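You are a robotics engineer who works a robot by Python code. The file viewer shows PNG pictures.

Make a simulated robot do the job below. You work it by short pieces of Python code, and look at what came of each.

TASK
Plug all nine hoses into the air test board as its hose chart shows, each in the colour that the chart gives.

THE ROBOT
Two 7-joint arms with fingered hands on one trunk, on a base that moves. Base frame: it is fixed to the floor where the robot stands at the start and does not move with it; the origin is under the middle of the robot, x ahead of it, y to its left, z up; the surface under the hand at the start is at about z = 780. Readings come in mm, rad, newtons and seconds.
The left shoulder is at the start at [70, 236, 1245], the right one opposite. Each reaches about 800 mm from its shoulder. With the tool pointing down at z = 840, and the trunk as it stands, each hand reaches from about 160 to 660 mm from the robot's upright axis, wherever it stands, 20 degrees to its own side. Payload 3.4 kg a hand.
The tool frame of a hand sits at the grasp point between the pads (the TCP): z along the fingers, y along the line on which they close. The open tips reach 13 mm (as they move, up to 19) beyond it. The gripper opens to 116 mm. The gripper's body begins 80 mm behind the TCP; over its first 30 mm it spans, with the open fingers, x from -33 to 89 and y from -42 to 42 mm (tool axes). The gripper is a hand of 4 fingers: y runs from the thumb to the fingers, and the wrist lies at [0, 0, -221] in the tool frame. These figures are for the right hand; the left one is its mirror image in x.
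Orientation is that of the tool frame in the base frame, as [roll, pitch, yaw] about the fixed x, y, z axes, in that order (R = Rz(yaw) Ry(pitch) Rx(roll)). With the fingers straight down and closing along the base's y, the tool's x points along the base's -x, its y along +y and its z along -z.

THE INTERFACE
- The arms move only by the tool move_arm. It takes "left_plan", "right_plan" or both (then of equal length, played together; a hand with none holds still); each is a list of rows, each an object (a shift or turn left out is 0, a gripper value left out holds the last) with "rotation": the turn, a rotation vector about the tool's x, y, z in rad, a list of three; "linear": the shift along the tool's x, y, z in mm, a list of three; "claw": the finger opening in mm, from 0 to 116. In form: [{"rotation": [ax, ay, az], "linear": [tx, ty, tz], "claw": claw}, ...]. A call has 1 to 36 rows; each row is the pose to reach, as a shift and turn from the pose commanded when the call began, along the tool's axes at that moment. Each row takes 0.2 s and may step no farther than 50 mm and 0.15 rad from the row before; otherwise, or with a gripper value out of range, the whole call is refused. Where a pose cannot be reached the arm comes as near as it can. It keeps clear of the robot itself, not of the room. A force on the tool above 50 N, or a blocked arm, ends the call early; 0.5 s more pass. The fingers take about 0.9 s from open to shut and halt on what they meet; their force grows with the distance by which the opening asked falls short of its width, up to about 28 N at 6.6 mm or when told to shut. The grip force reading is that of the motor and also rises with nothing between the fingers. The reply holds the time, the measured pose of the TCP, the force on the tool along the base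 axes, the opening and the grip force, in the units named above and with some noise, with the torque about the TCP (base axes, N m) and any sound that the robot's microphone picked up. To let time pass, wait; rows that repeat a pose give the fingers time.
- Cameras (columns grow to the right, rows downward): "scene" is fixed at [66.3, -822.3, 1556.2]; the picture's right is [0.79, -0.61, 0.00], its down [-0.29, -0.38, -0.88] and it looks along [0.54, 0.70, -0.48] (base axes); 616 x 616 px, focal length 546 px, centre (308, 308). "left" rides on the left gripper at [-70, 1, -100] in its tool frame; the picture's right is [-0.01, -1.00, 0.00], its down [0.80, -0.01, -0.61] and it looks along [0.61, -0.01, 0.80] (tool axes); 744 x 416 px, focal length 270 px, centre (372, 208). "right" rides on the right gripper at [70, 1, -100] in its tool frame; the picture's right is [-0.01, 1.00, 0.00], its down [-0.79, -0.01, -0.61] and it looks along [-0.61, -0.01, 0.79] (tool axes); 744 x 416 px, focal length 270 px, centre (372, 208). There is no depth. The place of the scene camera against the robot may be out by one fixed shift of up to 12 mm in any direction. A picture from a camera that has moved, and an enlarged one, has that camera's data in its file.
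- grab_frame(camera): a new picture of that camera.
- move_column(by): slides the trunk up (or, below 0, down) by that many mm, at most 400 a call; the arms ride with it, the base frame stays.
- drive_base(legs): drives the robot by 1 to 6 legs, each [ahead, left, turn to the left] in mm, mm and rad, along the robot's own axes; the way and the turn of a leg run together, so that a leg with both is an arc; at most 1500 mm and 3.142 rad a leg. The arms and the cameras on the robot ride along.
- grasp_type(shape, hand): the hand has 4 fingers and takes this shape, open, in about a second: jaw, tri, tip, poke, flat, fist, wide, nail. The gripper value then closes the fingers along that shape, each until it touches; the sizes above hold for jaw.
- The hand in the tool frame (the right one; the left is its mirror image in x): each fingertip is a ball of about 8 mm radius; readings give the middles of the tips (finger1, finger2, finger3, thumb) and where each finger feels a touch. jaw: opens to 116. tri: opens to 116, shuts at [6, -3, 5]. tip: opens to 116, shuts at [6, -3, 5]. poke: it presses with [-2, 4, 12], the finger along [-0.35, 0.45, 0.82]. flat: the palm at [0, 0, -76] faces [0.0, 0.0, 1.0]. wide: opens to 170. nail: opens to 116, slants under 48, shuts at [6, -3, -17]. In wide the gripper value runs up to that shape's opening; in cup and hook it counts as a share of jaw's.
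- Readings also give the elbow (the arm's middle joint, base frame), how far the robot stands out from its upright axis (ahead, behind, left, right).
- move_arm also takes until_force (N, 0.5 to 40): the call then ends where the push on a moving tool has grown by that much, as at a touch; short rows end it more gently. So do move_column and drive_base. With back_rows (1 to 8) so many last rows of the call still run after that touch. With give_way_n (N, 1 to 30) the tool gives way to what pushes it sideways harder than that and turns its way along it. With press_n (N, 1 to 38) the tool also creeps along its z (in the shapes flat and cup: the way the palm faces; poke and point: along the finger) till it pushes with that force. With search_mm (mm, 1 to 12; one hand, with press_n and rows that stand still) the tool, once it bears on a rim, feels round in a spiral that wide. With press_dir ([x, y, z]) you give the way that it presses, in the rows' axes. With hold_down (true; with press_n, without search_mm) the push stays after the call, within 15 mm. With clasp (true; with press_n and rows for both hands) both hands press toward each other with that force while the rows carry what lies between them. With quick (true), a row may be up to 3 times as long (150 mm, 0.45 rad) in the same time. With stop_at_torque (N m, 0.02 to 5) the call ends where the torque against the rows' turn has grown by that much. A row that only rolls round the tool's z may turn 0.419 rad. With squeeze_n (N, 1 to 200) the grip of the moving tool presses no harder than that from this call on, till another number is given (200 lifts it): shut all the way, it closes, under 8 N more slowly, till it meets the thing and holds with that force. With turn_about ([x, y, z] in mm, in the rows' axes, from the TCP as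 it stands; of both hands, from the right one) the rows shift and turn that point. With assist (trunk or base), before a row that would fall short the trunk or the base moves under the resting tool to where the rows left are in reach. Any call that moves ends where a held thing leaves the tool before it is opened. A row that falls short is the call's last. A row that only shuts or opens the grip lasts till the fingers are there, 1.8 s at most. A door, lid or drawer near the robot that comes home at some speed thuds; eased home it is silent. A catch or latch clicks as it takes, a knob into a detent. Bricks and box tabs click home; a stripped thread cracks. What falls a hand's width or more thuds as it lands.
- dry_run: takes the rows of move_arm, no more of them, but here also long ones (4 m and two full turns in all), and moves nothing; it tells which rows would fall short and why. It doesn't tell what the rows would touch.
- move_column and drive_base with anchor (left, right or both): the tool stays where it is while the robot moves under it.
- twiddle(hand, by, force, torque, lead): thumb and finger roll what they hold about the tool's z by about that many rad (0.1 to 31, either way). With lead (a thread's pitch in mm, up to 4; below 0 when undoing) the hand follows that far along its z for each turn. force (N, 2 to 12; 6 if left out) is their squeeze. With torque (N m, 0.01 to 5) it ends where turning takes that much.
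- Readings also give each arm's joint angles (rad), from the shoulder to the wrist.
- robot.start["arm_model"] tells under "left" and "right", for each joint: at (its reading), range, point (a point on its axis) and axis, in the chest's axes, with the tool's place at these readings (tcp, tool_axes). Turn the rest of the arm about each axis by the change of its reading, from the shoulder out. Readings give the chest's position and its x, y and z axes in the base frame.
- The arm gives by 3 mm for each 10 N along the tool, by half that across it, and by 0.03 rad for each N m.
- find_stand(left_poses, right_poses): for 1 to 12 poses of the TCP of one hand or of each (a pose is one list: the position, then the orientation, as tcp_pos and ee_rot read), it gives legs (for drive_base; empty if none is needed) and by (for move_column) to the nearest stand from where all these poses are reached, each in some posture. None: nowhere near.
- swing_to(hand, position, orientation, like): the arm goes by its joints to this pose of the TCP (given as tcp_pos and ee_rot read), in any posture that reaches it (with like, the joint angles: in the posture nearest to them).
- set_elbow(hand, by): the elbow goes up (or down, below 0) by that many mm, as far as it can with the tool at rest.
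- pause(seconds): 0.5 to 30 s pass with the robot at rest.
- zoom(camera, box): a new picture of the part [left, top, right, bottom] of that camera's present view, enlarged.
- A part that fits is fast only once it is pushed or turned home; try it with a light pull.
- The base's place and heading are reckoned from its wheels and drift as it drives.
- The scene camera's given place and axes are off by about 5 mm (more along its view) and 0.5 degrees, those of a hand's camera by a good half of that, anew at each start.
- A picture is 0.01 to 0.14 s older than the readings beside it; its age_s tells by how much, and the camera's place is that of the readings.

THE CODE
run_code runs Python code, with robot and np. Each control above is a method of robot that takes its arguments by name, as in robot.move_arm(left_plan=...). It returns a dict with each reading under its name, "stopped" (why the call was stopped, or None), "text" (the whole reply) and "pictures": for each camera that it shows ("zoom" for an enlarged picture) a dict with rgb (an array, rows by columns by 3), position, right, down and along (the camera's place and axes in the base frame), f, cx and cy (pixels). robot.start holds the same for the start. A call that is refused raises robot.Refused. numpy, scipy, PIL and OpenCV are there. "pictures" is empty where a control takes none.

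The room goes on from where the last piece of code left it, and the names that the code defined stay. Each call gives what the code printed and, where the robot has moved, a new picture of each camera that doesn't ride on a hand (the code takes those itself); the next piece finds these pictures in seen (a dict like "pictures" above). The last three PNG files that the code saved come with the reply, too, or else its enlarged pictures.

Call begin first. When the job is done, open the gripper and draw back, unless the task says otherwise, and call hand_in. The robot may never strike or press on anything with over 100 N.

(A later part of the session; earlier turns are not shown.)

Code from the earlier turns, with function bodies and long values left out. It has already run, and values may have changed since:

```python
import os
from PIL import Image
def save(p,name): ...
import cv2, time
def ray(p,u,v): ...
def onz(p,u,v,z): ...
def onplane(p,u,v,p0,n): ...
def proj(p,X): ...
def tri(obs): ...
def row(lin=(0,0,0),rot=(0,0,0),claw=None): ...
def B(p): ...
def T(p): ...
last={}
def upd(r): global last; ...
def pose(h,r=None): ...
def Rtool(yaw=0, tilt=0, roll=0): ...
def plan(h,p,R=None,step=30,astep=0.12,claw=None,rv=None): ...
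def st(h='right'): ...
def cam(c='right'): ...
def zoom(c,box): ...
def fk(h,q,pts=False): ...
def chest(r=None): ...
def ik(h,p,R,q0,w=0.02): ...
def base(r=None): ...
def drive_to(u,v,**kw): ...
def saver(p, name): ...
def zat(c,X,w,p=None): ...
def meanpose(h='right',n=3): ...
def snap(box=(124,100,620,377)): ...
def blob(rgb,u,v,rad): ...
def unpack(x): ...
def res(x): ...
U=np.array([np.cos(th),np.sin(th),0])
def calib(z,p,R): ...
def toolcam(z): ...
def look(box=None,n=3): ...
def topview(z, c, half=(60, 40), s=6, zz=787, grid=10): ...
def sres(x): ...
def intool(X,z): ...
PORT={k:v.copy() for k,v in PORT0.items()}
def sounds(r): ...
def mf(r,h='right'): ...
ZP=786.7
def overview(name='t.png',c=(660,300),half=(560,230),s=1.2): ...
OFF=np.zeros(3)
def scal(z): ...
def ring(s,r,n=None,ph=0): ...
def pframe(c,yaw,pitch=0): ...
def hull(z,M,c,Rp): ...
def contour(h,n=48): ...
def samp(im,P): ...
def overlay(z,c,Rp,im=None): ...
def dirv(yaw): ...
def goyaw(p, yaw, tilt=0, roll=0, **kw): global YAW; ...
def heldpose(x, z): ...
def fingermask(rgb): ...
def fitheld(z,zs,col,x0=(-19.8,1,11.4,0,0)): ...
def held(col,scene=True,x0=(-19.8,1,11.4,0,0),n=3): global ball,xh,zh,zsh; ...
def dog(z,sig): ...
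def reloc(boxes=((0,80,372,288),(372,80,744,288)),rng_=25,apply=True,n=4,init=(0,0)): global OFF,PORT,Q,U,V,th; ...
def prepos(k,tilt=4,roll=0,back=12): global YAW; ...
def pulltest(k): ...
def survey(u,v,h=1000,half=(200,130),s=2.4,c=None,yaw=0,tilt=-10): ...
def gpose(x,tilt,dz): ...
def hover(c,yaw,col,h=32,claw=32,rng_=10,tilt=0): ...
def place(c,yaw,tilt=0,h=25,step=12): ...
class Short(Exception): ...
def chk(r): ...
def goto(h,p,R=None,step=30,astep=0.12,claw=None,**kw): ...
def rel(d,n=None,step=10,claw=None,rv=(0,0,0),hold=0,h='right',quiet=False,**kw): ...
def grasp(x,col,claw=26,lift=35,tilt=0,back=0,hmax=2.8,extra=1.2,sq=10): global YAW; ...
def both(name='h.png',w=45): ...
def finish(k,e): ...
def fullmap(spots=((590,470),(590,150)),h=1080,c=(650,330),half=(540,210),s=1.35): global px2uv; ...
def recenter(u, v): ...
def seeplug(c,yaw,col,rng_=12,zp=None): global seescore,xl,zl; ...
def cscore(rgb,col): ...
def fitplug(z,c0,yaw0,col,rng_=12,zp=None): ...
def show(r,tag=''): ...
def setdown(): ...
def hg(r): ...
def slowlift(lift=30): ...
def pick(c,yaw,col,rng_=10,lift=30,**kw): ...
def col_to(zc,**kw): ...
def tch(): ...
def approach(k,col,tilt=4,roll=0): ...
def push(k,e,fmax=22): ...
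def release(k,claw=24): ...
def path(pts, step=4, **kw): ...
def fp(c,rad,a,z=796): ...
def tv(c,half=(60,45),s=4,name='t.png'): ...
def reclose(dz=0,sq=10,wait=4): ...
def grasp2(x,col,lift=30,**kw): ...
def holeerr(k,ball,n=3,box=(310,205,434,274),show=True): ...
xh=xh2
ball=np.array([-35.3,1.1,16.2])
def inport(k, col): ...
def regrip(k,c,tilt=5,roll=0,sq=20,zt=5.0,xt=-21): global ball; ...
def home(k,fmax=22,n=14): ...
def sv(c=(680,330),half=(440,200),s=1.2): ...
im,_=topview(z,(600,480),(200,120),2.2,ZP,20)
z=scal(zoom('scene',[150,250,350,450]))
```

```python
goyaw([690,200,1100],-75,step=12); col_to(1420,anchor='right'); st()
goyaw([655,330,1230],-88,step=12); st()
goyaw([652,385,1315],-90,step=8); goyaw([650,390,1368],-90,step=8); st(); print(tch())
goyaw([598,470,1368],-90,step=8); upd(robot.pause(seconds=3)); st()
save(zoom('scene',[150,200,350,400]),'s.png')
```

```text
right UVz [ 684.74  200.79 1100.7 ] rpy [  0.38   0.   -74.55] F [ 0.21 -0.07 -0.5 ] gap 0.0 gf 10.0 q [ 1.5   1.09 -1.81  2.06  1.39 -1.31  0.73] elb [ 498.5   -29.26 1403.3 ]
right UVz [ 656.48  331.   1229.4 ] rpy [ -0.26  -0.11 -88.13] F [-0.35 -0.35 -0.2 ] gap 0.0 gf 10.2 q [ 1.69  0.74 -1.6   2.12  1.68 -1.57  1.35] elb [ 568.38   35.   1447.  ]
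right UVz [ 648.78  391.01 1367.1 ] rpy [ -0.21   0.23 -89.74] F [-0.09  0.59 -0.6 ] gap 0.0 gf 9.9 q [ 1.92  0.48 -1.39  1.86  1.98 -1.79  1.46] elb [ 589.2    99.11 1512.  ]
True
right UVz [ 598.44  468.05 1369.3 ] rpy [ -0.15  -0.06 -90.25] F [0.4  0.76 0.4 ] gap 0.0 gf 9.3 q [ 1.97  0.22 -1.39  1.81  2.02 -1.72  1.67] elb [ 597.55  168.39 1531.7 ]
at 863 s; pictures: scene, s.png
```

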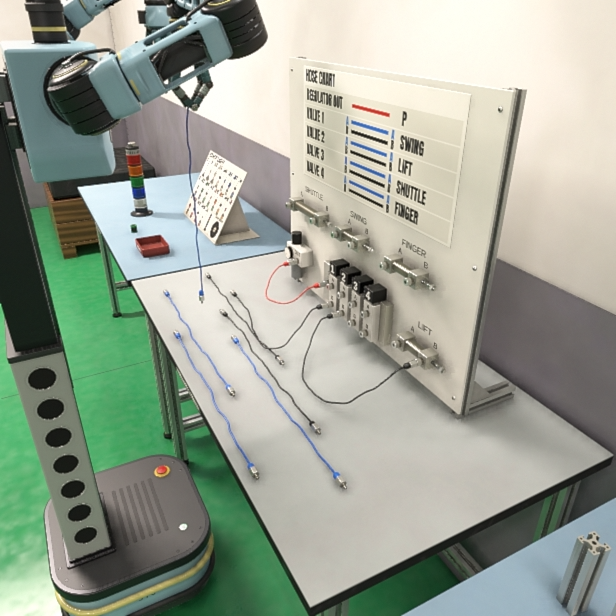

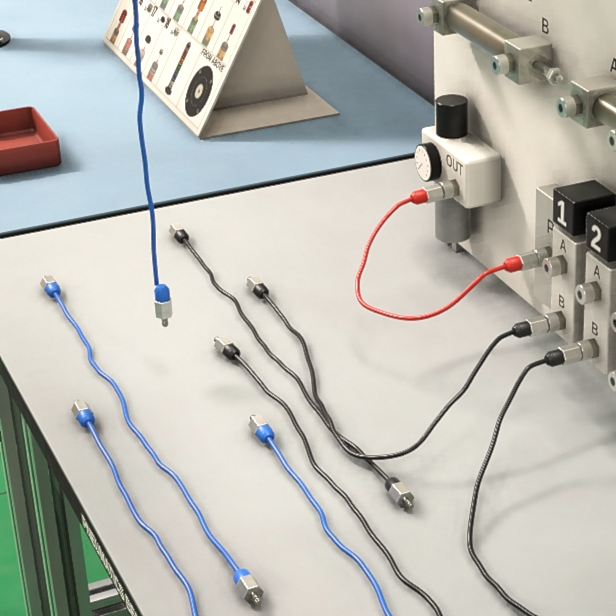

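```python
goyaw([590,455,1332],-90,step=6); goyaw([586,380,1305],-90,step=6); goyaw([586,260,1275],-90,step=8); st()
goyaw([610,180,1150],-85,step=12); st()
goyaw([690,100,1030],-60,step=12); st()
col_to(1200,anchor='right'); goyaw([770,40,960],-10,step=12); st(); print(tch())
save(zoom('scene',[150,250,350,450]),'s.png')
reloc(rng_=15,boxes=((372,60,744,268),(0,100,372,308)))
```

```text
right UVz [ 586.41  260.24 1274.  ] rpy [  0.15   0.   -89.62] F [ 0.09 -0.59 -0.4 ] gap 0.0 gf 10.2 q [ 1.79  1.09 -1.48  2.44  1.85 -1.68  1.36] elb [ 497.28  -30.65 1457.  ]
right UVz [ 609.46  179.09 1149.4 ] rpy [ -0.26   0.   -85.56] F [-0.42 -0.57 -0.5 ] gap 0.0 gf 10.1 q [ 1.49  1.39 -1.68  2.4   1.42 -1.46  0.94] elb [ 426.93  -66.29 1409.7 ]
right UVz [ 690.51  100.6  1032.3 ] rpy [  0.21  -0.11 -59.77] F [-0.57 -0.28  0.1 ] gap 0.0 gf 10.3 q [ 1.27  1.24 -1.77  1.86  1.32 -1.14  0.16] elb [ 456.77  -48.28 1386.3 ]
right UVz [769.89  41.56 958.7 ] rpy [ 0.15 -0.23 -9.98] F [ 0.31 -0.06 -0.3 ] gap 0.0 gf 9.7 q [ 1.5   1.2  -1.54  1.58  1.54 -1.53 -1.02] elb [ 476.37  -42.64 1194.8 ]
True
reloc ['2A', '3A', '3B', 'LA'] shift [0.68 0.75 0.15] yaw 0.07 res mm [0.1 0.1 0.  0. ]
OFF [12.51 -1.68 -0.13] th -8.087231247299224
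at 893 s; pictures: scene, s.png, rl.png
```

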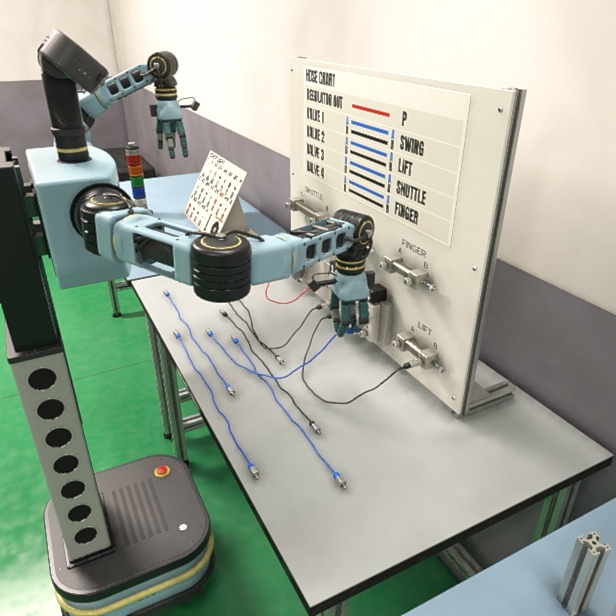

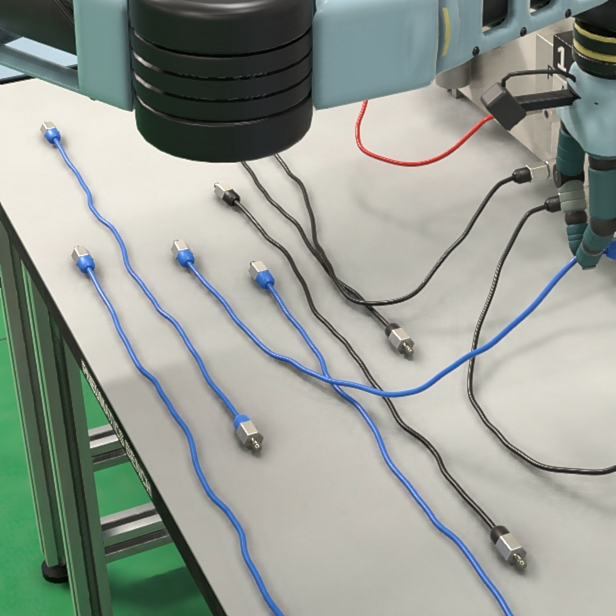

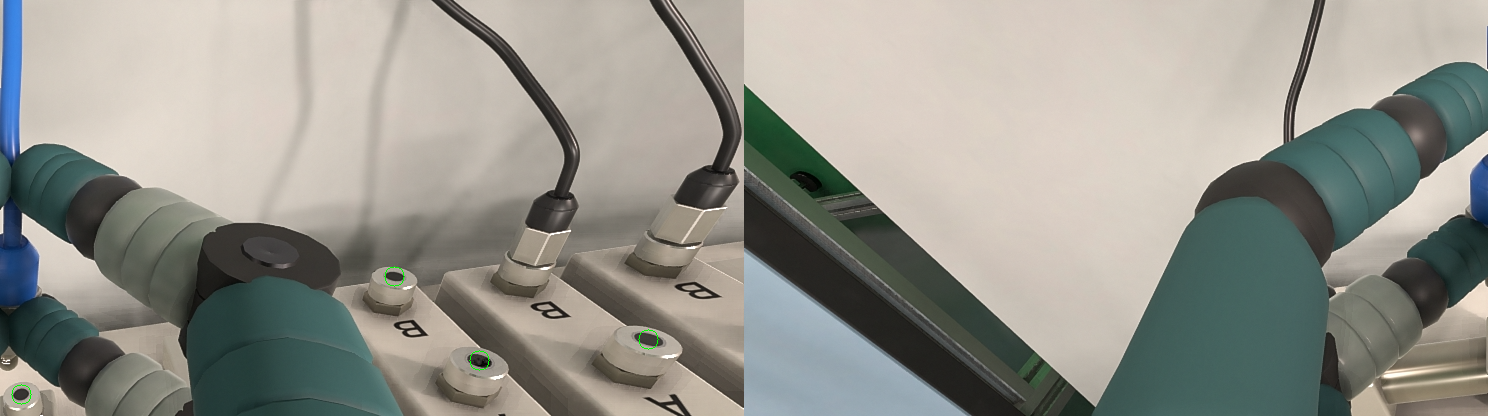

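```python
def approach(k,col,tilt=4,roll=0,back=14):
    goyaw(PORT[k]+[-72,0,12],0,step=12,astep=0.1)
    if not tch(): print('NO TOUCH',last.get('right_touch'))
    held(col)
    e=prepos(k,max(tilt,-xh[4]),roll,back)
    a=np.array(Image.open('h.png')); b=np.array(Image.open('r.png')); os.remove('h.png')
    Image.fromarray(np.concatenate([a,b],1)).resize((1300,312),Image.LANCZOS).save('r.png')
    return e
e=approach('LA','blue',tilt=5); st()
```

```text
held [-18.78   1.12   9.57  -1.6    0.4 ] ball [-35.48   0.65   9.46] score 1.13
hole seen-model [ 0.   -1.2   1.16] r mm 3.19 hole-ball [14.16 -1.7   1.04]
right UVz [833.2   26.88 896.7 ] rpy [ 0.03 -4.93  1.12] F [-0.41  0.04  0.5 ] gap 0.0 gf 10.3 q [ 1.37  1.02 -1.54  1.26  1.5  -1.32 -1.34] elb [ 513.75  -20.23 1171.9 ]
at 901 s; pictures: scene, r.png
```

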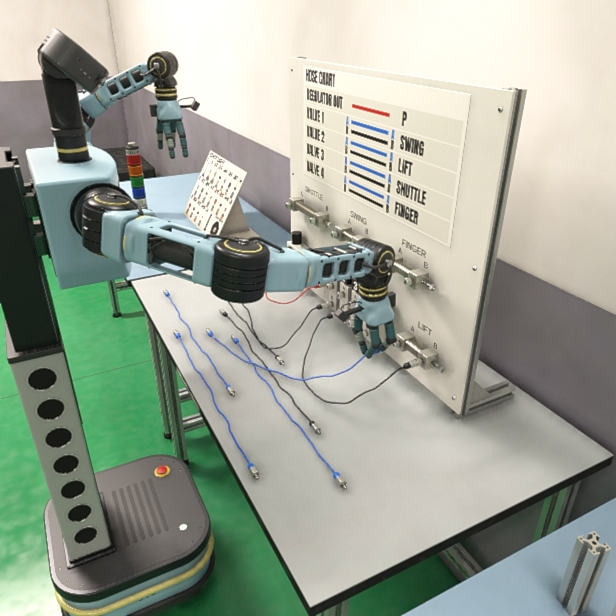

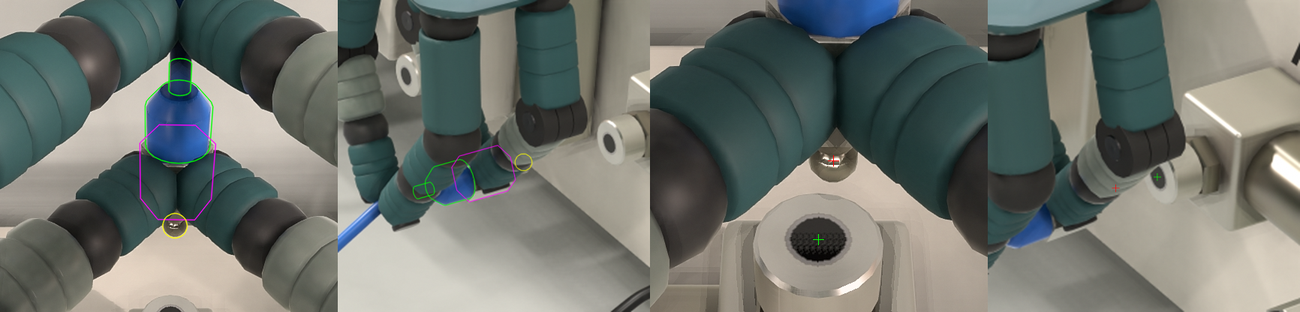

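```python
def push(k,e,fmax=19):
    r=rel([e[0]-6,e[1],e[2]],step=2,hold=2,until_force=4)
    if r['stopped']: return False
    d=-6; log=[]; res=False
    for i in range(22):
        r=rel([1.5,0,0],n=1,hold=3); d+=1.5; p,R=pose('right'); F=mf(r); b=T(p+R@ball)-PORT[k]
        log.append(f'{b[0]:.1f}:{F[0]:.1f},{F[1]:.1f},{F[2]:.1f}')
        if r.get('heard'): res='snap' in str(r['heard']); break
        if r['stopped'] or F[0]<-fmax or b[0]>11.5 or (d<=0 and F[0]<-3.8) or np.abs(T(r['right_ft_torque'])).max()>0.45 or np.abs(F[1:]).max()>7: print('halt',b,T(r['right_ft_torque'])); break
        if d>1 and np.abs(F[1:]).max()>2.2: rel([0,np.clip(F[1]*0.2,-.7,.7),np.clip(F[2]*0.25,-.7,.7)],n=1)
    print(' | '.join(log)); return res
if finish('LA',np.array([14.2,-1.6,1.2])):
    z=survey(640,400,1000,c=(620,370),half=(200,110),s=2,tilt=-10); st()
```

```text
HEARD snap
-6.1:0.1,-0.0,-0.6 | -4.0:-0.0,-0.2,-0.2 | -2.7:-0.1,0.0,-0.3 | -2.1:-0.7,0.4,-0.6 | -0.5:-2.5,1.1,-1.0 | 1.4:-3.0,0.6,-0.7 | 2.2:-4.9,0.4,-0.8 | 3.1:-5.0,0.5,0.2 | 3.5:-7.2,0.7,0.1 | 4.5:-9.6,0.2,0.8 | 5.8:-11.8,0.9,0.0 | 6.3:-13.3,0.7,0.4 | 11.4:-9.5,0.0,-0.2
snapped True
pull b [ 9.  -0.7  1.4] F [ 6.1  0.2 -0.5]
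holds True
right UVz [637.63 400.28 997.8 ] rpy [-0.38 10.2   0.09] F [1.15 0.47 1.  ] gap 115.2 gf 0.1 q [ 1.54  0.46 -1.51  1.91  1.73 -1.65 -0.12] elb [ 607.54  105.22 1203.6 ]
at 931 s; pictures: scene, p.png, t.png
```

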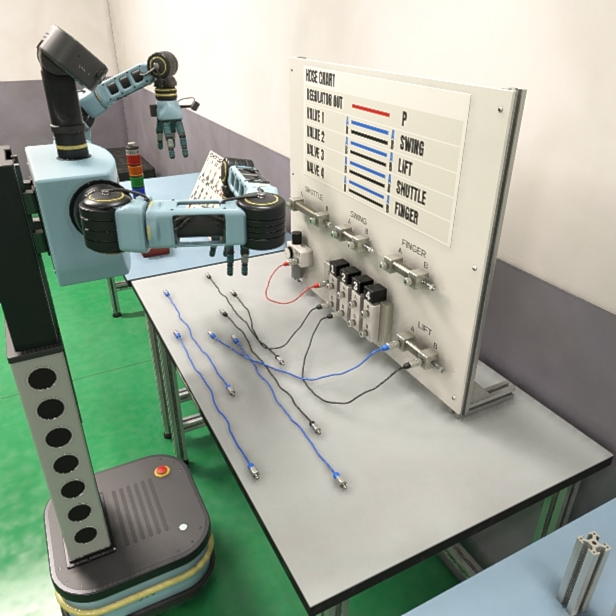

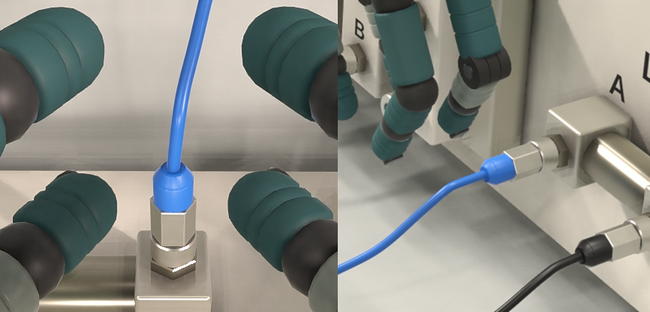

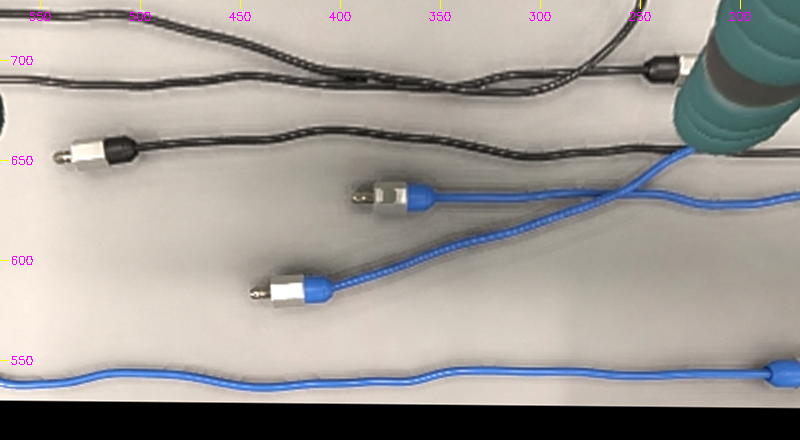

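```python
ok=pick((584,426),93,'blue'); print(ok)
if ok:
    os.rename('r.png','g.png')
    goyaw([620,380,900],80,step=12,astep=0.1); goyaw([730,290,950],30,step=12,astep=0.1)
    e=approach('2A','blue'); st()
```

```text
plug [583.73 424.4   93.77] score 1.45
plug [583.73 426.63  93.49] score 1.53
corr [0.29 1.32 0.  ] -0.1
touch dz -0.2 [None, None, None, [22.7, -19.3, 12.9]]
[[-19.4, 12.4, 3.6], [-18.4, -12.8, 3.1]] [None, [-17.4, 7.0, 6.8], [-19.0, -8.1, 6.8], [22.7, -8.7, 14.9]] [1.11 0.31 3.59] 4.6
open Fz 0.1 hg 11.9 795.9 [[-18.6, 11.6, 5.1], [-19.2, -12.3, 4.3]] [[21.1, 8.5, 14.7], [-18.1, 6.5, 8.1], [-19.3, -7.1, 7.6], [21.7, -9.2, 15.1]] Fz 3.4 gf 5.2
open Fz 0.0 hg 13.1 795.9 [[-19.4, 13.5, 5.6], [-19.3, -12.6, 4.5]] [None, [-17.9, 8.0, 8.8], [-18.6, -7.5, 6.5], None] Fz 1.5 gf 4.8
open Fz 0.2 hg 7.9 797.1 [[-19.2, 6.8, 3.5], [-19.0, -9.0, 3.1]] [None, [-16.9, 4.9, 4.8], [-19.3, -6.4, 5.0], None] Fz 1.7 gf 5.0
lifted 824.6 [[-19.2, 6.8, 3.5], [-19.4, -7.7, 2.7]] [None, [-16.7, 5.4, 8.6], [-20.3, -6.1, 7.6], None] Fz -0.2 gf 10.1
True
held [-19.83   0.38   9.67  -1.09   5.02] ball [-36.47   0.06   8.21] score 1.14
hole seen-model [-0.   -2.03  0.45] r mm 3.21 hole-ball [11.75 -0.04 -0.38]
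right UVz [825.13 254.31 918.2 ] rpy [-0.21 -4.3   0.95] F [ 0.06  0.31 -1.  ] gap 0.1 gf 9.9 q [ 1.43  0.67 -1.59  1.48  1.41 -1.41 -0.76] elb [ 579.01   53.69 1177.2 ]
at 982 s; pictures: scene, g.png, r.png
```

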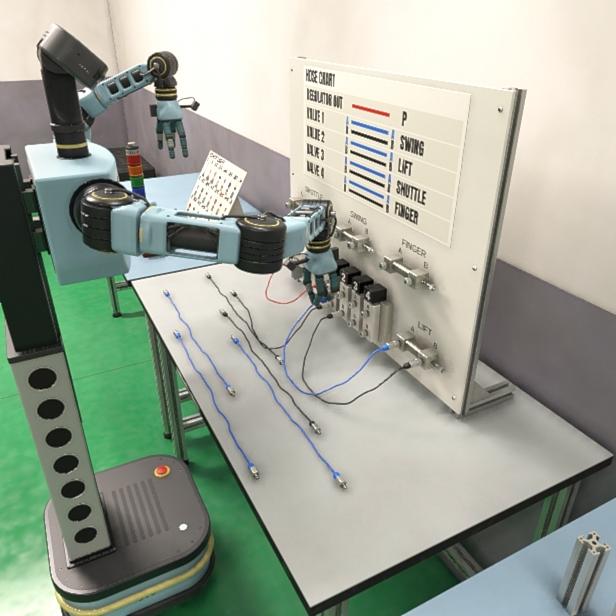

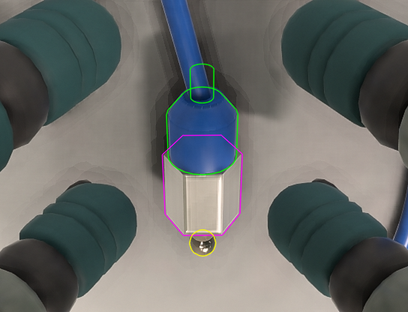

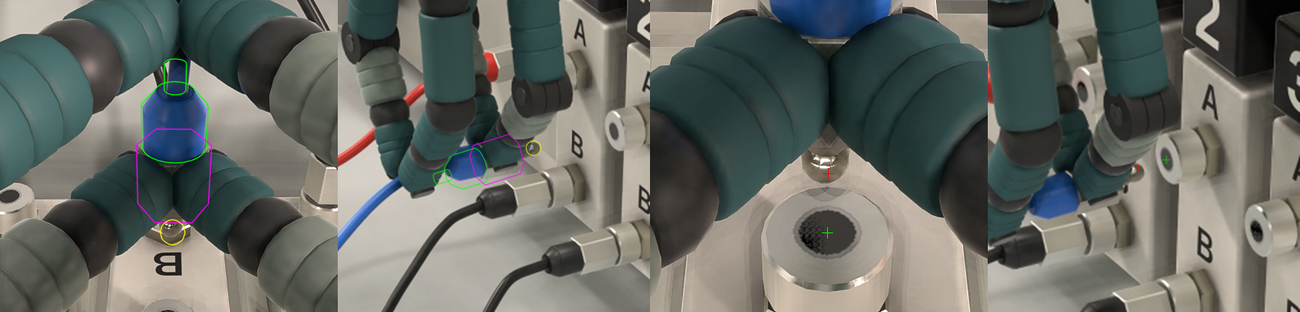

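```python
def ballfit(z,ball):
    X=z['tp']+z['tR']@ball; u,v=proj(z,X); dep=np.dot(X-z['position'],z['along']); ppm=z['f']/dep
    g=cv2.GaussianBlur(np.asarray(z['rgb']).astype(np.float32).mean(2),(0,0),0.15*ppm); gx=cv2.Sobel(g,cv2.CV_32F,1,0)/8*ppm; gy=cv2.Sobel(g,cv2.CV_32F,0,1)/8*ppm
    ok=1-fingermask(z['rgb']); a=np.radians(np.linspace(-15,195,36)); N=np.stack([np.cos(a),np.sin(a)],1); best=(-9,)
    for du in np.arange(-2.5,2.5,0.1):
        for dv_ in np.arange(-2.5,2.5,0.1):
            P=np.array([u+du*ppm,v+dv_*ppm])+N*2.95*ppm; s=np.mean(np.tanh((samp(gx,P)*N[:,0]+samp(gy,P)*N[:,1])/50)*samp(ok,P))-0.01*(du*du+dv_*dv_)
            if s>best[0]: best=(s,du,dv_)
    s,du,dv_=best; o,d=ray(z,u+du*ppm,v+dv_*ppm); o=intool(o,z); d=z['tR'].T@d
    w=np.array([2.,1,1]); t=np.sum(w*d*(ball-o))/np.sum(w*d*d)
    return o+d*t,s
def holeerr(k,ball_,n=3,box=(310,205,434,274),show=True):
    global ball
    z=look(box,n=n); Pk=B(PORT[k]); u,v=proj(z,Pk); d=np.dot(Pk-z['position'],z['along'])
    b2,s=ballfit(z,ball_); print('ball',ball_,'->',b2,round(s,2))
    if s>0.3: ball=b2
    rgb=np.array(z['rgb']); f=cv2.GaussianBlur(rgb.astype(np.float32),(0,0),1.5)
    m=((f[...,1]-f[...,0])/(f.sum(2)+1)>0.06)&((f[...,2]-f[...,1])/(f.sum(2)+1)>-0.04); m=cv2.morphologyEx(m.astype(np.uint8),cv2.MORPH_OPEN,np.ones((25,25),np.uint8)); m=cv2.dilate(m,np.ones((9,9),np.uint8))>0
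    rgb[m]=180
    a,b,rr=blob(rgb,u,v,3.2*z['f']/d)
    H=T(onplane(z,a,b,Pk,U)); bw=T(z['tp']+z['tR']@ball)
    if show:
        im=np.array(z['rgb']); cv2.drawMarker(im,(int(a),int(b)),(0,255,0),0,14); q=tuple(int(x) for x in proj(z,B(bw))); cv2.drawMarker(im,q,(255,0,0),0,14); cv2.circle(im,q,int(3*z['f']/np.dot(B(bw)-z['position'],z['along'])),(255,0,0),1); Image.fromarray(im).save('r.png')
    print('hole seen-model',H-PORT[k],'r mm',round(rr*d/z['f'],2),'hole-ball',H-bw)
    return H-bw
xh[4]=0
e=holeerr('2A',ball,n=4); Image.open('r.png').crop((200,100,560,380)).save('r.png')
if np.abs(e[1:]).max()<2.5: finish('2A',e)
```

```text
ball [-36.47   0.06   8.21] -> [-35.59  -0.32   9.89] 0.88
hole seen-model [ 0.   -2.01  0.45] r mm 3.21 hole-ball [12.49  0.37  1.36]
HEARD snap
-4.4:0.5,-0.1,-0.5 | -3.0:0.2,-0.2,-0.2 | -3.2:0.1,0.1,-0.2 | -1.0:-0.5,0.2,-0.3 | 0.2:-2.6,0.1,-0.0 | 1.6:-4.4,0.2,-0.1 | 2.5:-4.2,0.1,0.6 | 2.7:-6.1,-0.6,0.7 | 3.0:-7.3,-0.2,1.2 | 4.2:-9.5,-0.3,0.8 | 5.7:-11.6,-0.6,1.4 | 6.0:-12.5,-0.2,1.8 | 8.8:-10.0,-0.9,2.0
snapped True
pull b [ 9.4 -0.3  1.7] F [ 5.3  0.7 -0.3]
holds True
at 1009 s; pictures: scene, r.png, p.png
```

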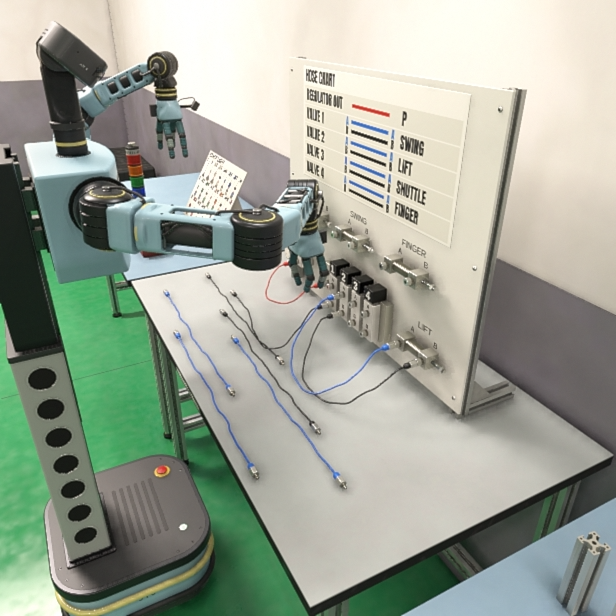

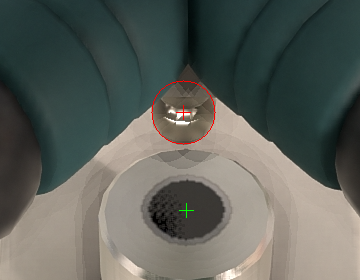

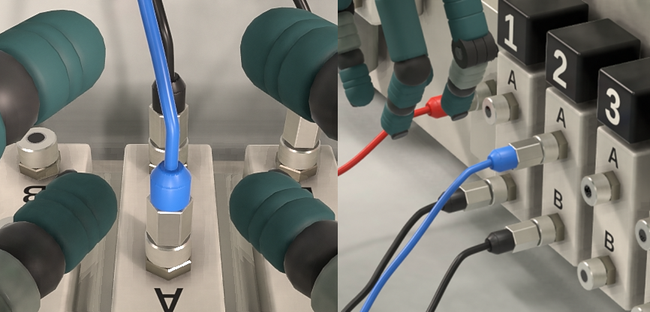

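```python
col_to(1260,anchor='right')
fullmap(((680,520),(690,300),(710,90)),h=1050,s=1.2); st()
```

```text
right UVz [ 712.17   92.51 1049.1 ] rpy [ 0.26 17.99  0.32] F [-0.51  1.44  0.8 ] gap 115.3 gf 0.0 q [ 1.37  1.09 -1.34  1.6   1.64 -1.9  -1.04] elb [ 499.07  -30.6  1247.7 ]
at 1019 s; pictures: scene, t.png
```

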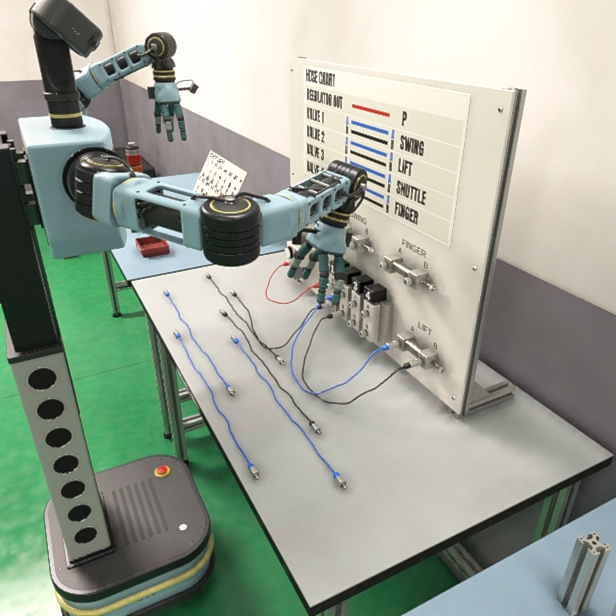

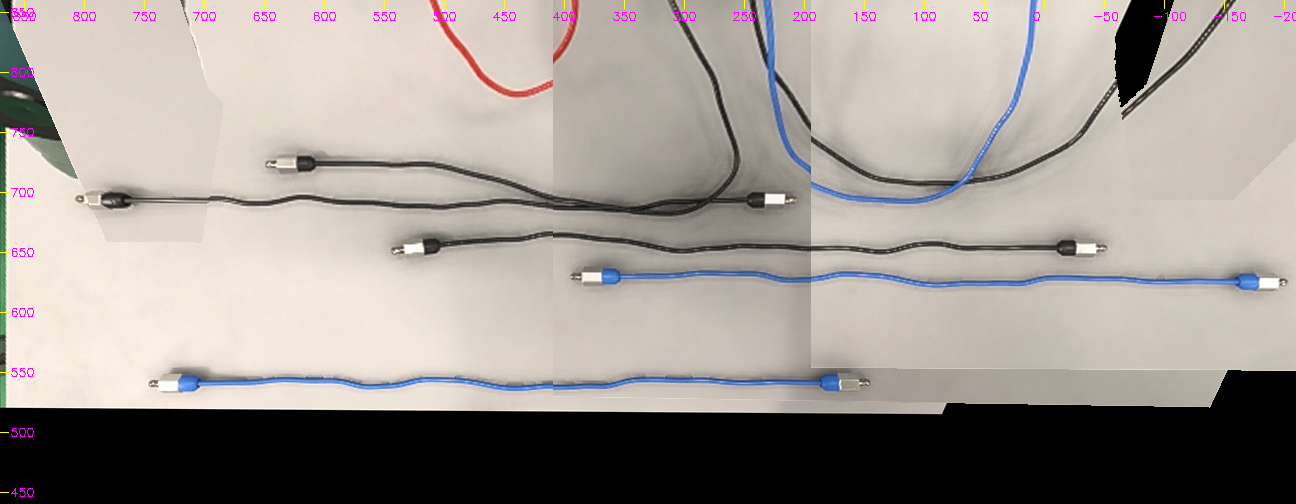

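```python
goyaw([690,0,950],-60,claw=32); r=upd(robot.set_elbow(hand='right',by=-90)); st()
ok=pick((654,-35),-90,'black'); print(ok); st()
if ok:
    os.rename('r.png','g.png')
    goyaw([700,10,880],-75,step=12,astep=0.1); st(); goyaw([760,110,900],-25,step=12,astep=0.1); st()
    e=approach('4B','black'); st()
```

```text
right UVz [691.96  -0.56 949.7 ] rpy [  0.03   0.11 -60.13] F [-1.17 -0.27 -0.3 ] gap 32.2 gf 0.0 q [ 0.11  1.17 -0.13  1.78  1.18 -1.64 -0.27] elb [ 388.73  -49.51 1159.2 ]
plug [654.64 -34.12 -89.94] score 1.36
plug [655.69 -34.9  -90.21] score 1.46
corr [ 0.42 -1.28  0.  ] -0.3
touch dz 0.3 [[17.3, 19.9, 14.3], [-18.9, 20.2, 13.5], None, None]
[[-19.4, 12.3, 4.7], [-19.1, -14.1, 4.9]] [[18.0, 8.1, 15.1], [-17.8, 7.2, 6.9], [-19.0, -8.0, 6.3], None] [ 0.43 -0.05  4.01] 5.2
open Fz 0.4 hg 13.1 795.1 [[-19.0, 13.1, 4.5], [-19.3, -13.2, 3.6]] [[19.0, 10.1, 15.5], [-17.9, 7.4, 7.0], [-19.0, -7.7, 6.8], None] Fz 3.6 gf 5.3
open Fz 0.4 hg 12.2 794.6 [[-18.9, 12.9, 3.9], [-19.8, -11.5, 4.4]] [None, [-18.0, 7.6, 7.2], [-18.7, -7.6, 7.6], [19.7, -7.6, 14.9]] Fz 4.0 gf 5.1
open Fz -0.2 hg 11.9 796.2 [[-18.6, 11.9, 4.9], [-18.4, -11.9, 3.4]] [None, [-18.6, 6.8, 8.4], [-19.1, -6.7, 7.3], None] Fz 2.5 gf 4.9
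open Fz 0.4 hg 13.2 796.6 [[-18.3, 12.5, 4.4], [-18.7, -14.0, 3.9]] [None, [-17.9, 7.1, 6.8], [-18.5, -8.1, 7.2], [19.9, -6.2, 15.3]] Fz 2.9 gf 4.9
open Fz 0.4 hg 8.9 795.7 [[-19.0, 8.6, 2.9], [-18.8, -9.3, 3.2]] [[17.6, 8.3, 13.0], [-17.7, 6.6, 3.6], [-19.3, -6.0, 4.7], None] Fz 2.4 gf 5.3
lifted 825.2 [[-19.8, 8.1, 2.7], [-18.9, -7.9, 3.2]] [None, [-17.9, 4.1, 4.1], [-20.1, -5.0, 5.5], None] Fz -0.3 gf 4.9
True
right UVz [654.32 -15.71 825.2 ] rpy [ -0.21  -0.06 -90.21] F [-0.16  0.38 -0.8 ] gap 0.0 gf 4.9 q [-0.14  1.03 -0.12  1.66  1.   -1.38  0.14] elb [ 355.52  -33.32 1119.  ]
right UVz [700.55   8.64 880.5 ] rpy [  0.15   0.17 -75.54] F [-0.1  -0.01 -0.1 ] gap 0.0 gf 10.1 q [ 0.13  1.02 -0.24  1.67  1.02 -1.55 -0.05] elb [ 395.63  -31.25 1124.5 ]
right UVz [759.11 110.49 899.5 ] rpy [ -0.21  -0.06 -24.66] F [-0.42  0.85 -0.3 ] gap 0.0 gf 9.9 q [ 0.52  0.82 -0.57  1.62  0.94 -1.67 -0.73] elb [ 470.34    7.34 1108.8 ]
held [-20.79   1.12  11.66  -1.51  -0.37] ball [-37.48   0.68  11.77] score 0.81
ball [-37.48   0.68  11.77] -> [-36.54   0.7   13.53] 0.36
hole seen-model [0.   0.53 0.9 ] r mm 3.24 hole-ball [15.64 -1.54  2.06]
right UVz [820.92 145.33 867.5 ] rpy [ 0.03 -4.13  1.18] F [-0.54  0.23 -0.2 ] gap 0.0 gf 10.0 q [ 0.69  0.64 -0.73  1.33  0.85 -1.51 -1.21] elb [ 512.8    51.86 1103.6 ]
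at 1085 s; pictures: scene, g.png, r.png
```

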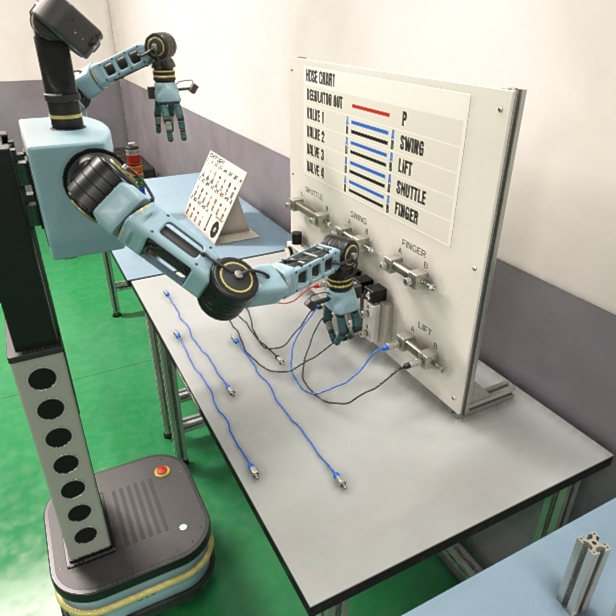

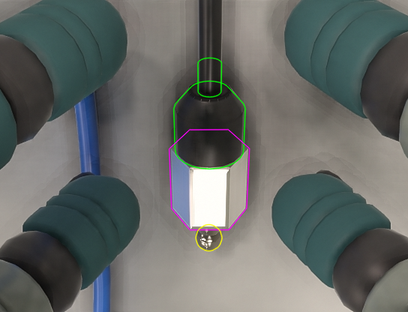

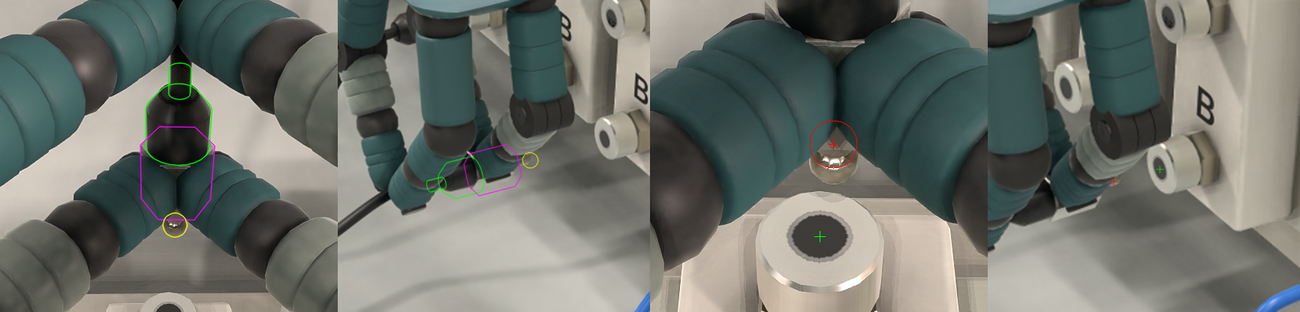

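```python
def ballfit(z,ball):
    X=z['tp']+z['tR']@ball; u,v=proj(z,X); dep=np.dot(X-z['position'],z['along']); ppm=z['f']/dep
    g=cv2.GaussianBlur(np.asarray(z['rgb']).astype(np.float32),(0,0),0.12*ppm); gx=cv2.Sobel(g,cv2.CV_32F,1,0)/8*ppm; gy=cv2.Sobel(g,cv2.CV_32F,0,1)/8*ppm
    ok=1-fingermask(z['rgb']); a=np.radians(np.linspace(10,170,30)); N=np.stack([np.cos(a),np.sin(a)],1); best=(-9,)
    G=[(np.ascontiguousarray(gx[...,i]),np.ascontiguousarray(gy[...,i])) for i in (0,2)]
    for du in np.arange(-2.5,2.5,0.1):
        for dv_ in np.arange(-2.5,2.5,0.1):
            P=np.array([u+du*ppm,v+dv_*ppm])+N*2.95*ppm; m=0
            for x_,y_ in G:
                sx,sy=samp(x_,P),samp(y_,P); m=np.maximum(m,np.abs(sx*N[:,0]+sy*N[:,1])-np.abs(sx*N[:,1]-sy*N[:,0]))
            s=np.mean(np.tanh(m/30)*samp(ok,P))-0.015*(du*du+dv_*dv_)
            if s>best[0]: best=(s,du,dv_)
    s,du,dv_=best; o,d=ray(z,u+du*ppm,v+dv_*ppm); o=intool(o,z); d=z['tR'].T@d
    w=np.array([2.,1,1]); t=np.sum(w*d*(ball-o))/np.sum(w*d*d)
    return o+d*t,s
ball=np.array([-37.48,0.68,11.77]); b0=ball.copy()
e=holeerr('4B',ball,n=4); Image.open('r.png').crop((200,100,560,380)).save('r.png')
if np.abs(e[1:]).max()<2.5 and np.linalg.norm(ball-b0)<0.8:
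    if finish('4B',e): z=survey(680,480,1000,c=(660,450),half=(200,110),s=2,tilt=-10)
```

```text
ball [-37.48   0.68  11.77] -> [-37.58   0.58  11.58] 0.83
hole seen-model [0.   0.54 0.9 ] r mm 3.24 hole-ball [14.72 -1.42  0.05]
HEARD snap
-3.7:-0.2,-0.4,-0.4 | -2.5:-0.2,0.2,-0.2 | -0.8:-0.2,-0.0,-0.0 | 0.4:0.4,-0.6,0.1 | 1.6:-1.7,-0.3,-0.7 | 2.9:-3.5,0.2,-1.4 | 4.6:-4.8,0.5,-1.0 | 4.1:-5.4,0.2,-1.1 | 5.0:-6.4,-0.8,-0.5 | 6.9:-9.0,-0.4,0.4 | 7.6:-10.7,-0.6,0.8 | 8.8:-12.8,-0.8,1.0 | 8.9:-13.0,-0.3,1.5 | 12.7:-10.7,-1.1,0.9
snapped True
pull b [11.6 -0.5 -0.1] F [ 4.2  0.6 -0.7]
holds True
at 1117 s; pictures: scene, r.png, p.png, t.png
```

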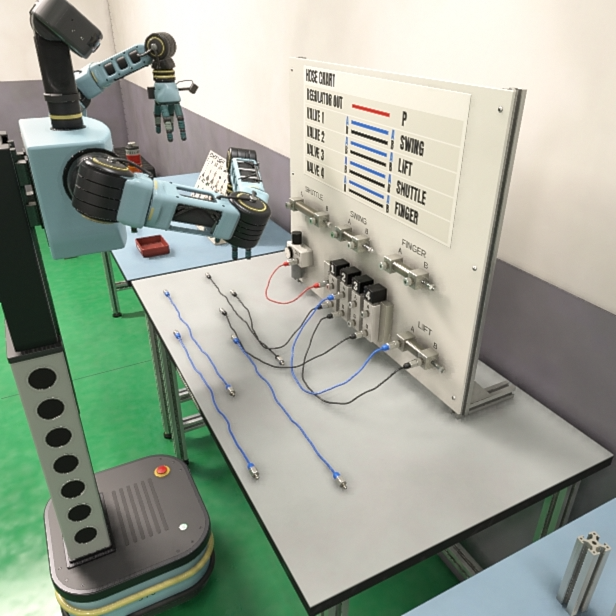

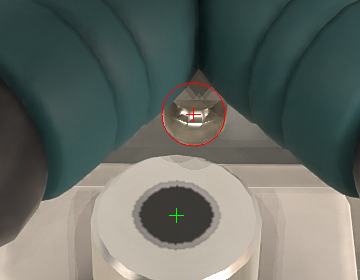

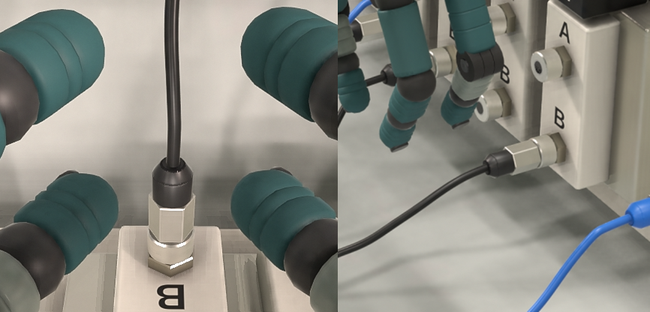

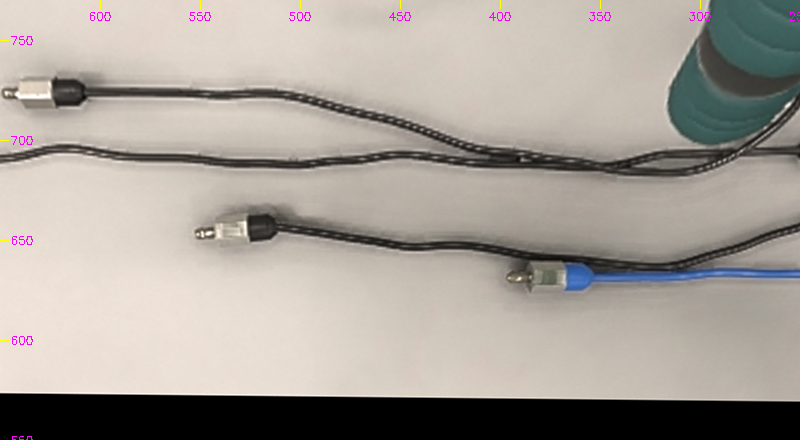

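```python
col_to(1200,anchor='right')
ok=pick((656,532),95,'black'); print(ok); st()
if ok:
    os.rename('r.png','g.png')
    goyaw([660,470,920],85,step=12,astep=0.1); col_to(1320,anchor='right'); goyaw([700,250,1060],45,step=14,astep=0.1); goyaw([760,60,1075],10,step=14,astep=0.1); st()
    e=approach('FB','black',tilt=2); st()
```

```text
plug [654.63 531.96  95.55] score 1.27
plug [653.59 531.33  95.94] score 1.31
corr [0.79 0.15 0.  ] 0.4
touch dz -0.7 None
[[-19.2, 12.7, 4.7], [-19.0, -13.1, 3.4]] [[20.9, 9.5, 14.5], [-18.5, 6.4, 7.7], [-18.4, -9.0, 7.0], [22.6, -6.8, 13.6]] [ 0.33 -0.88  2.92] 4.9
open Fz 0.1 hg 12.7 795.2 [[-19.3, 12.2, 3.8], [-18.9, -13.2, 4.1]] [None, [-17.8, 6.2, 6.6], [-19.0, -9.0, 6.8], None] Fz 2.0 gf 5.0
open Fz 0.1 hg 12.4 795.3 [[-19.1, 11.9, 3.8], [-19.1, -12.8, 4.3]] [[20.7, 4.8, 10.9], [-18.2, 7.1, 6.1], [-19.2, -8.3, 7.2], None] Fz 2.7 gf 5.4
open Fz -0.6 hg 11.8 796.5 [[-18.7, 11.2, 4.9], [-18.3, -12.3, 4.4]] [None, [-18.4, 6.2, 6.9], [-19.6, -7.1, 6.9], None] Fz 2.1 gf 5.1
open Fz 0.4 hg 12.5 796.5 [[-19.1, 11.5, 4.4], [-17.9, -13.5, 4.3]] [None, [-18.3, 5.5, 7.1], [-19.2, -8.5, 7.2], None] Fz 2.9 gf 5.2
open Fz 0.2 hg 11.8 796.6 [[-19.3, 10.7, 4.7], [-18.9, -12.9, 4.3]] [None, [-18.3, 6.6, 7.1], [-19.4, -7.4, 6.4], None] Fz 2.6 gf 5.0
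open Fz -0.1 hg 12.1 796.9 [[-19.6, 12.4, 5.2], [-18.8, -11.8, 4.2]] [None, [-17.7, 7.2, 7.2], [-19.2, -6.9, 6.8], None] Fz 1.3 gf 4.9
lifted 826.3 [[-18.9, 4.5, 3.8], [-19.6, -6.6, 3.1]] None Fz 0.2 gf 10.0
False
right UVz [656.89 512.81 826.3 ] rpy [-0.03 -0.23 95.9 ] F [-0.83  0.18 -0.8 ] gap 0.0 gf 10.0 q [ 1.22  0.05 -1.68  1.51  1.22 -1.42 -1.75] elb [ 607.47  213.78 1103.1 ]
at 1172 s; pictures: scene, r.png
```

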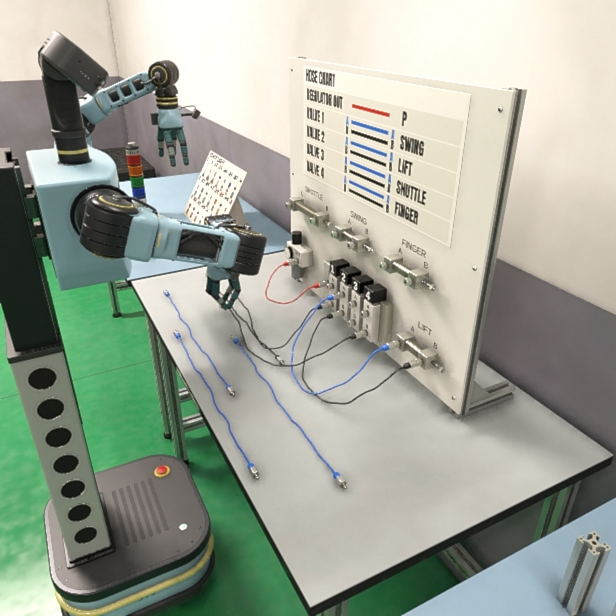

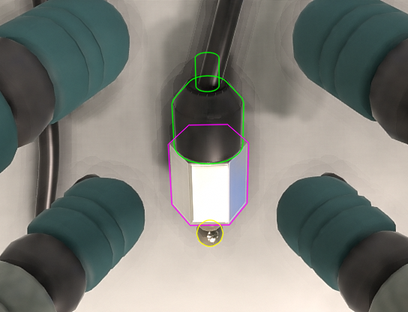

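```python
setdown()
x=seeplug(xl,xl[2],'black',8)
ok=grasp(x,'black',extra=0,lift=0); print(hg(last))
d=dirv(xl[2]); sd=np.array([-d[1],d[0],0])
for i in range(4):
    if hg(last)<10: break
    r=rel(sd*6,step=3,hold=2); show(r,f'drag hg {hg(r):.1f}')
```

```text
plug [659.66 536.27  90.25] score 1.4
plug [659.72 536.68  90.51] score 1.33
corr [-0.28  1.12  0.  ] 0.1
touch dz 0.3 None
[[-18.5, 13.0, 3.9], [-19.0, -11.7, 4.1]] [[18.2, 7.8, 15.0], [-18.6, 8.1, 6.8], [-18.8, -6.6, 6.4], None] [ 0.17 -0.15  4.09] 5.5
12.35
drag hg 12.3 795.6 [[-18.5, 13.0, 3.9], [-19.0, -11.7, 4.1]] [[17.6, 7.9, 15.3], [-19.2, 6.8, 6.8], [-19.0, -6.1, 7.2], None] Fz 3.9 gf 4.4
drag hg 11.6 794.8 [[-19.6, 11.4, 4.0], [-19.0, -11.7, 4.1]] [[18.7, 7.6, 15.2], [-18.5, 7.1, 7.0], [-18.6, -6.0, 7.0], None] Fz 4.3 gf 4.6
drag hg 12.1 795.8 [[-19.6, 11.4, 4.0], [-18.8, -12.8, 4.1]] [[18.4, 8.0, 14.9], [-19.0, 7.2, 7.1], [-19.2, -7.7, 6.9], None] Fz 4.0 gf 5.0
drag hg 12.1 794.2 [[-19.6, 11.4, 4.0], [-18.8, -12.8, 4.1]] [[17.6, 8.7, 15.4], [-19.1, 7.3, 6.8], [-19.5, -8.3, 6.7], None] Fz 4.3 gf 5.1
at 1192 s; pictures: scene, r.png
```

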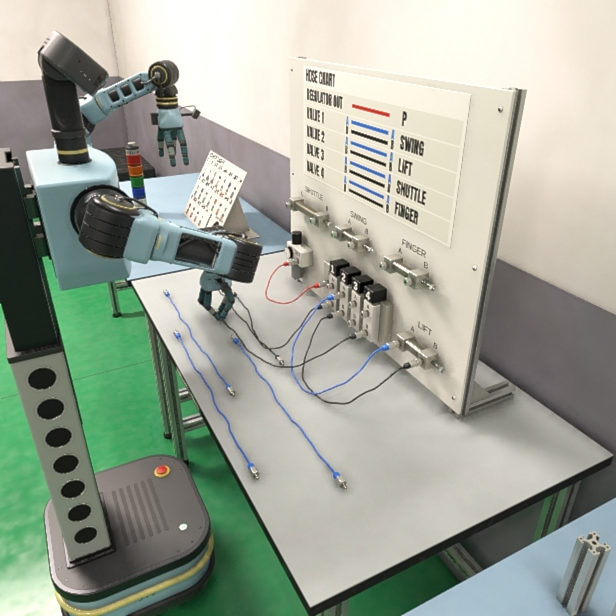

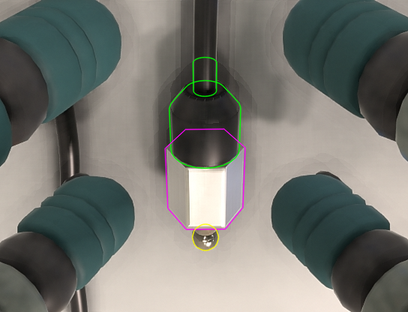

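```python
def trial(op=22,sq=10,mv=(0,0,0),wait=3,tag=''):
    r=rel([0,0,0],n=1,claw=op,hold=2)
    if np.any(mv): r=rel(mv,n=2,hold=1)
    r=upd(robot.move_arm(right_plan=[row(claw=0),row(claw=0)],squeeze_n=sq))
    for i in range(wait): r=upd(robot.pause(seconds=0.7))
    t=r.get('right_touch') or [None]*4
    print(tag,'op',op,'sq',sq,'hg %.1f'%hg(r),'z %.1f'%pose('right')[0][2],t[1],t[2],'Fz %.1f'%mf(r)[2],'gf',r['right_gripper_force']); return hg(r)
for op,sq in ((34,10),(34,10),(18,10),(18,10),(22,4),(22,4),(22,200),(22,200),(34,200)): trial(op,sq)
trial(22,10,-d*4,tag='back4'); trial(22,10,tag='back4'); trial(22,10,-d*3,tag='back7'); trial(22,10,tag='back7')
both('h.png')
```

```text
op 34 sq 10 hg 11.7 z 794.6 [-18.3, 7.0, 7.9] [-18.8, -6.7, 7.3] Fz 1.5 gf 5.0
 op 34 sq 10 hg 8.2 z 796.1 [-19.1, 6.0, 5.3] [-18.4, -4.5, 4.6] Fz 2.3 gf 5.0
 op 18 sq 10 hg 12.7 z 794.9 [-18.2, 8.5, 7.2] [-19.1, -7.2, 6.6] Fz 2.4 gf 5.0
 op 18 sq 10 hg 12.4 z 794.8 [-18.4, 7.0, 7.2] [-19.1, -5.3, 7.3] Fz 1.8 gf 4.5
 op 22 sq 4 hg 12.6 z 795.1 [-17.9, 7.6, 7.7] [-18.7, -6.6, 7.4] Fz 1.1 gf 4.3
 op 22 sq 4 hg 12.6 z 795.2 [-18.4, 8.0, 6.7] [-18.8, -6.3, 7.0] Fz 1.7 gf 3.9
 op 22 sq 200 hg 11.7 z 796.3 [-17.7, 7.6, 6.9] [-19.2, -5.5, 6.8] Fz 2.0 gf 4.9
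 op 22 sq 200 hg 12.7 z 795.6 [-18.4, 7.1, 6.6] [-18.8, -8.1, 7.0] Fz 1.4 gf 4.8
 op 34 sq 200 hg 12.2 z 795.3 [-18.1, 8.3, 7.4] [-19.1, -7.6, 6.4] Fz 2.3 gf 5.0
back4 op 22 sq 10 hg 8.7 z 793.4 [-18.7, 6.9, 3.9] [-18.7, -5.0, 4.6] Fz 2.6 gf 4.7
back4 op 22 sq 10 hg 12.9 z 795.7 [-18.0, 7.9, 7.0] [-19.4, -7.2, 7.3] Fz 3.4 gf 4.5
back7 op 22 sq 10 hg 12.9 z 794.8 [-18.5, 9.2, 8.6] [-19.6, -6.5, 7.4] Fz 4.9 gf 5.0
back7 op 22 sq 10 hg 7.8 z 795.9 [-17.9, 6.0, 4.7] [-19.0, -5.5, 3.9] Fz 2.2 gf 5.1
at 1271 s; pictures: scene, h.png
```

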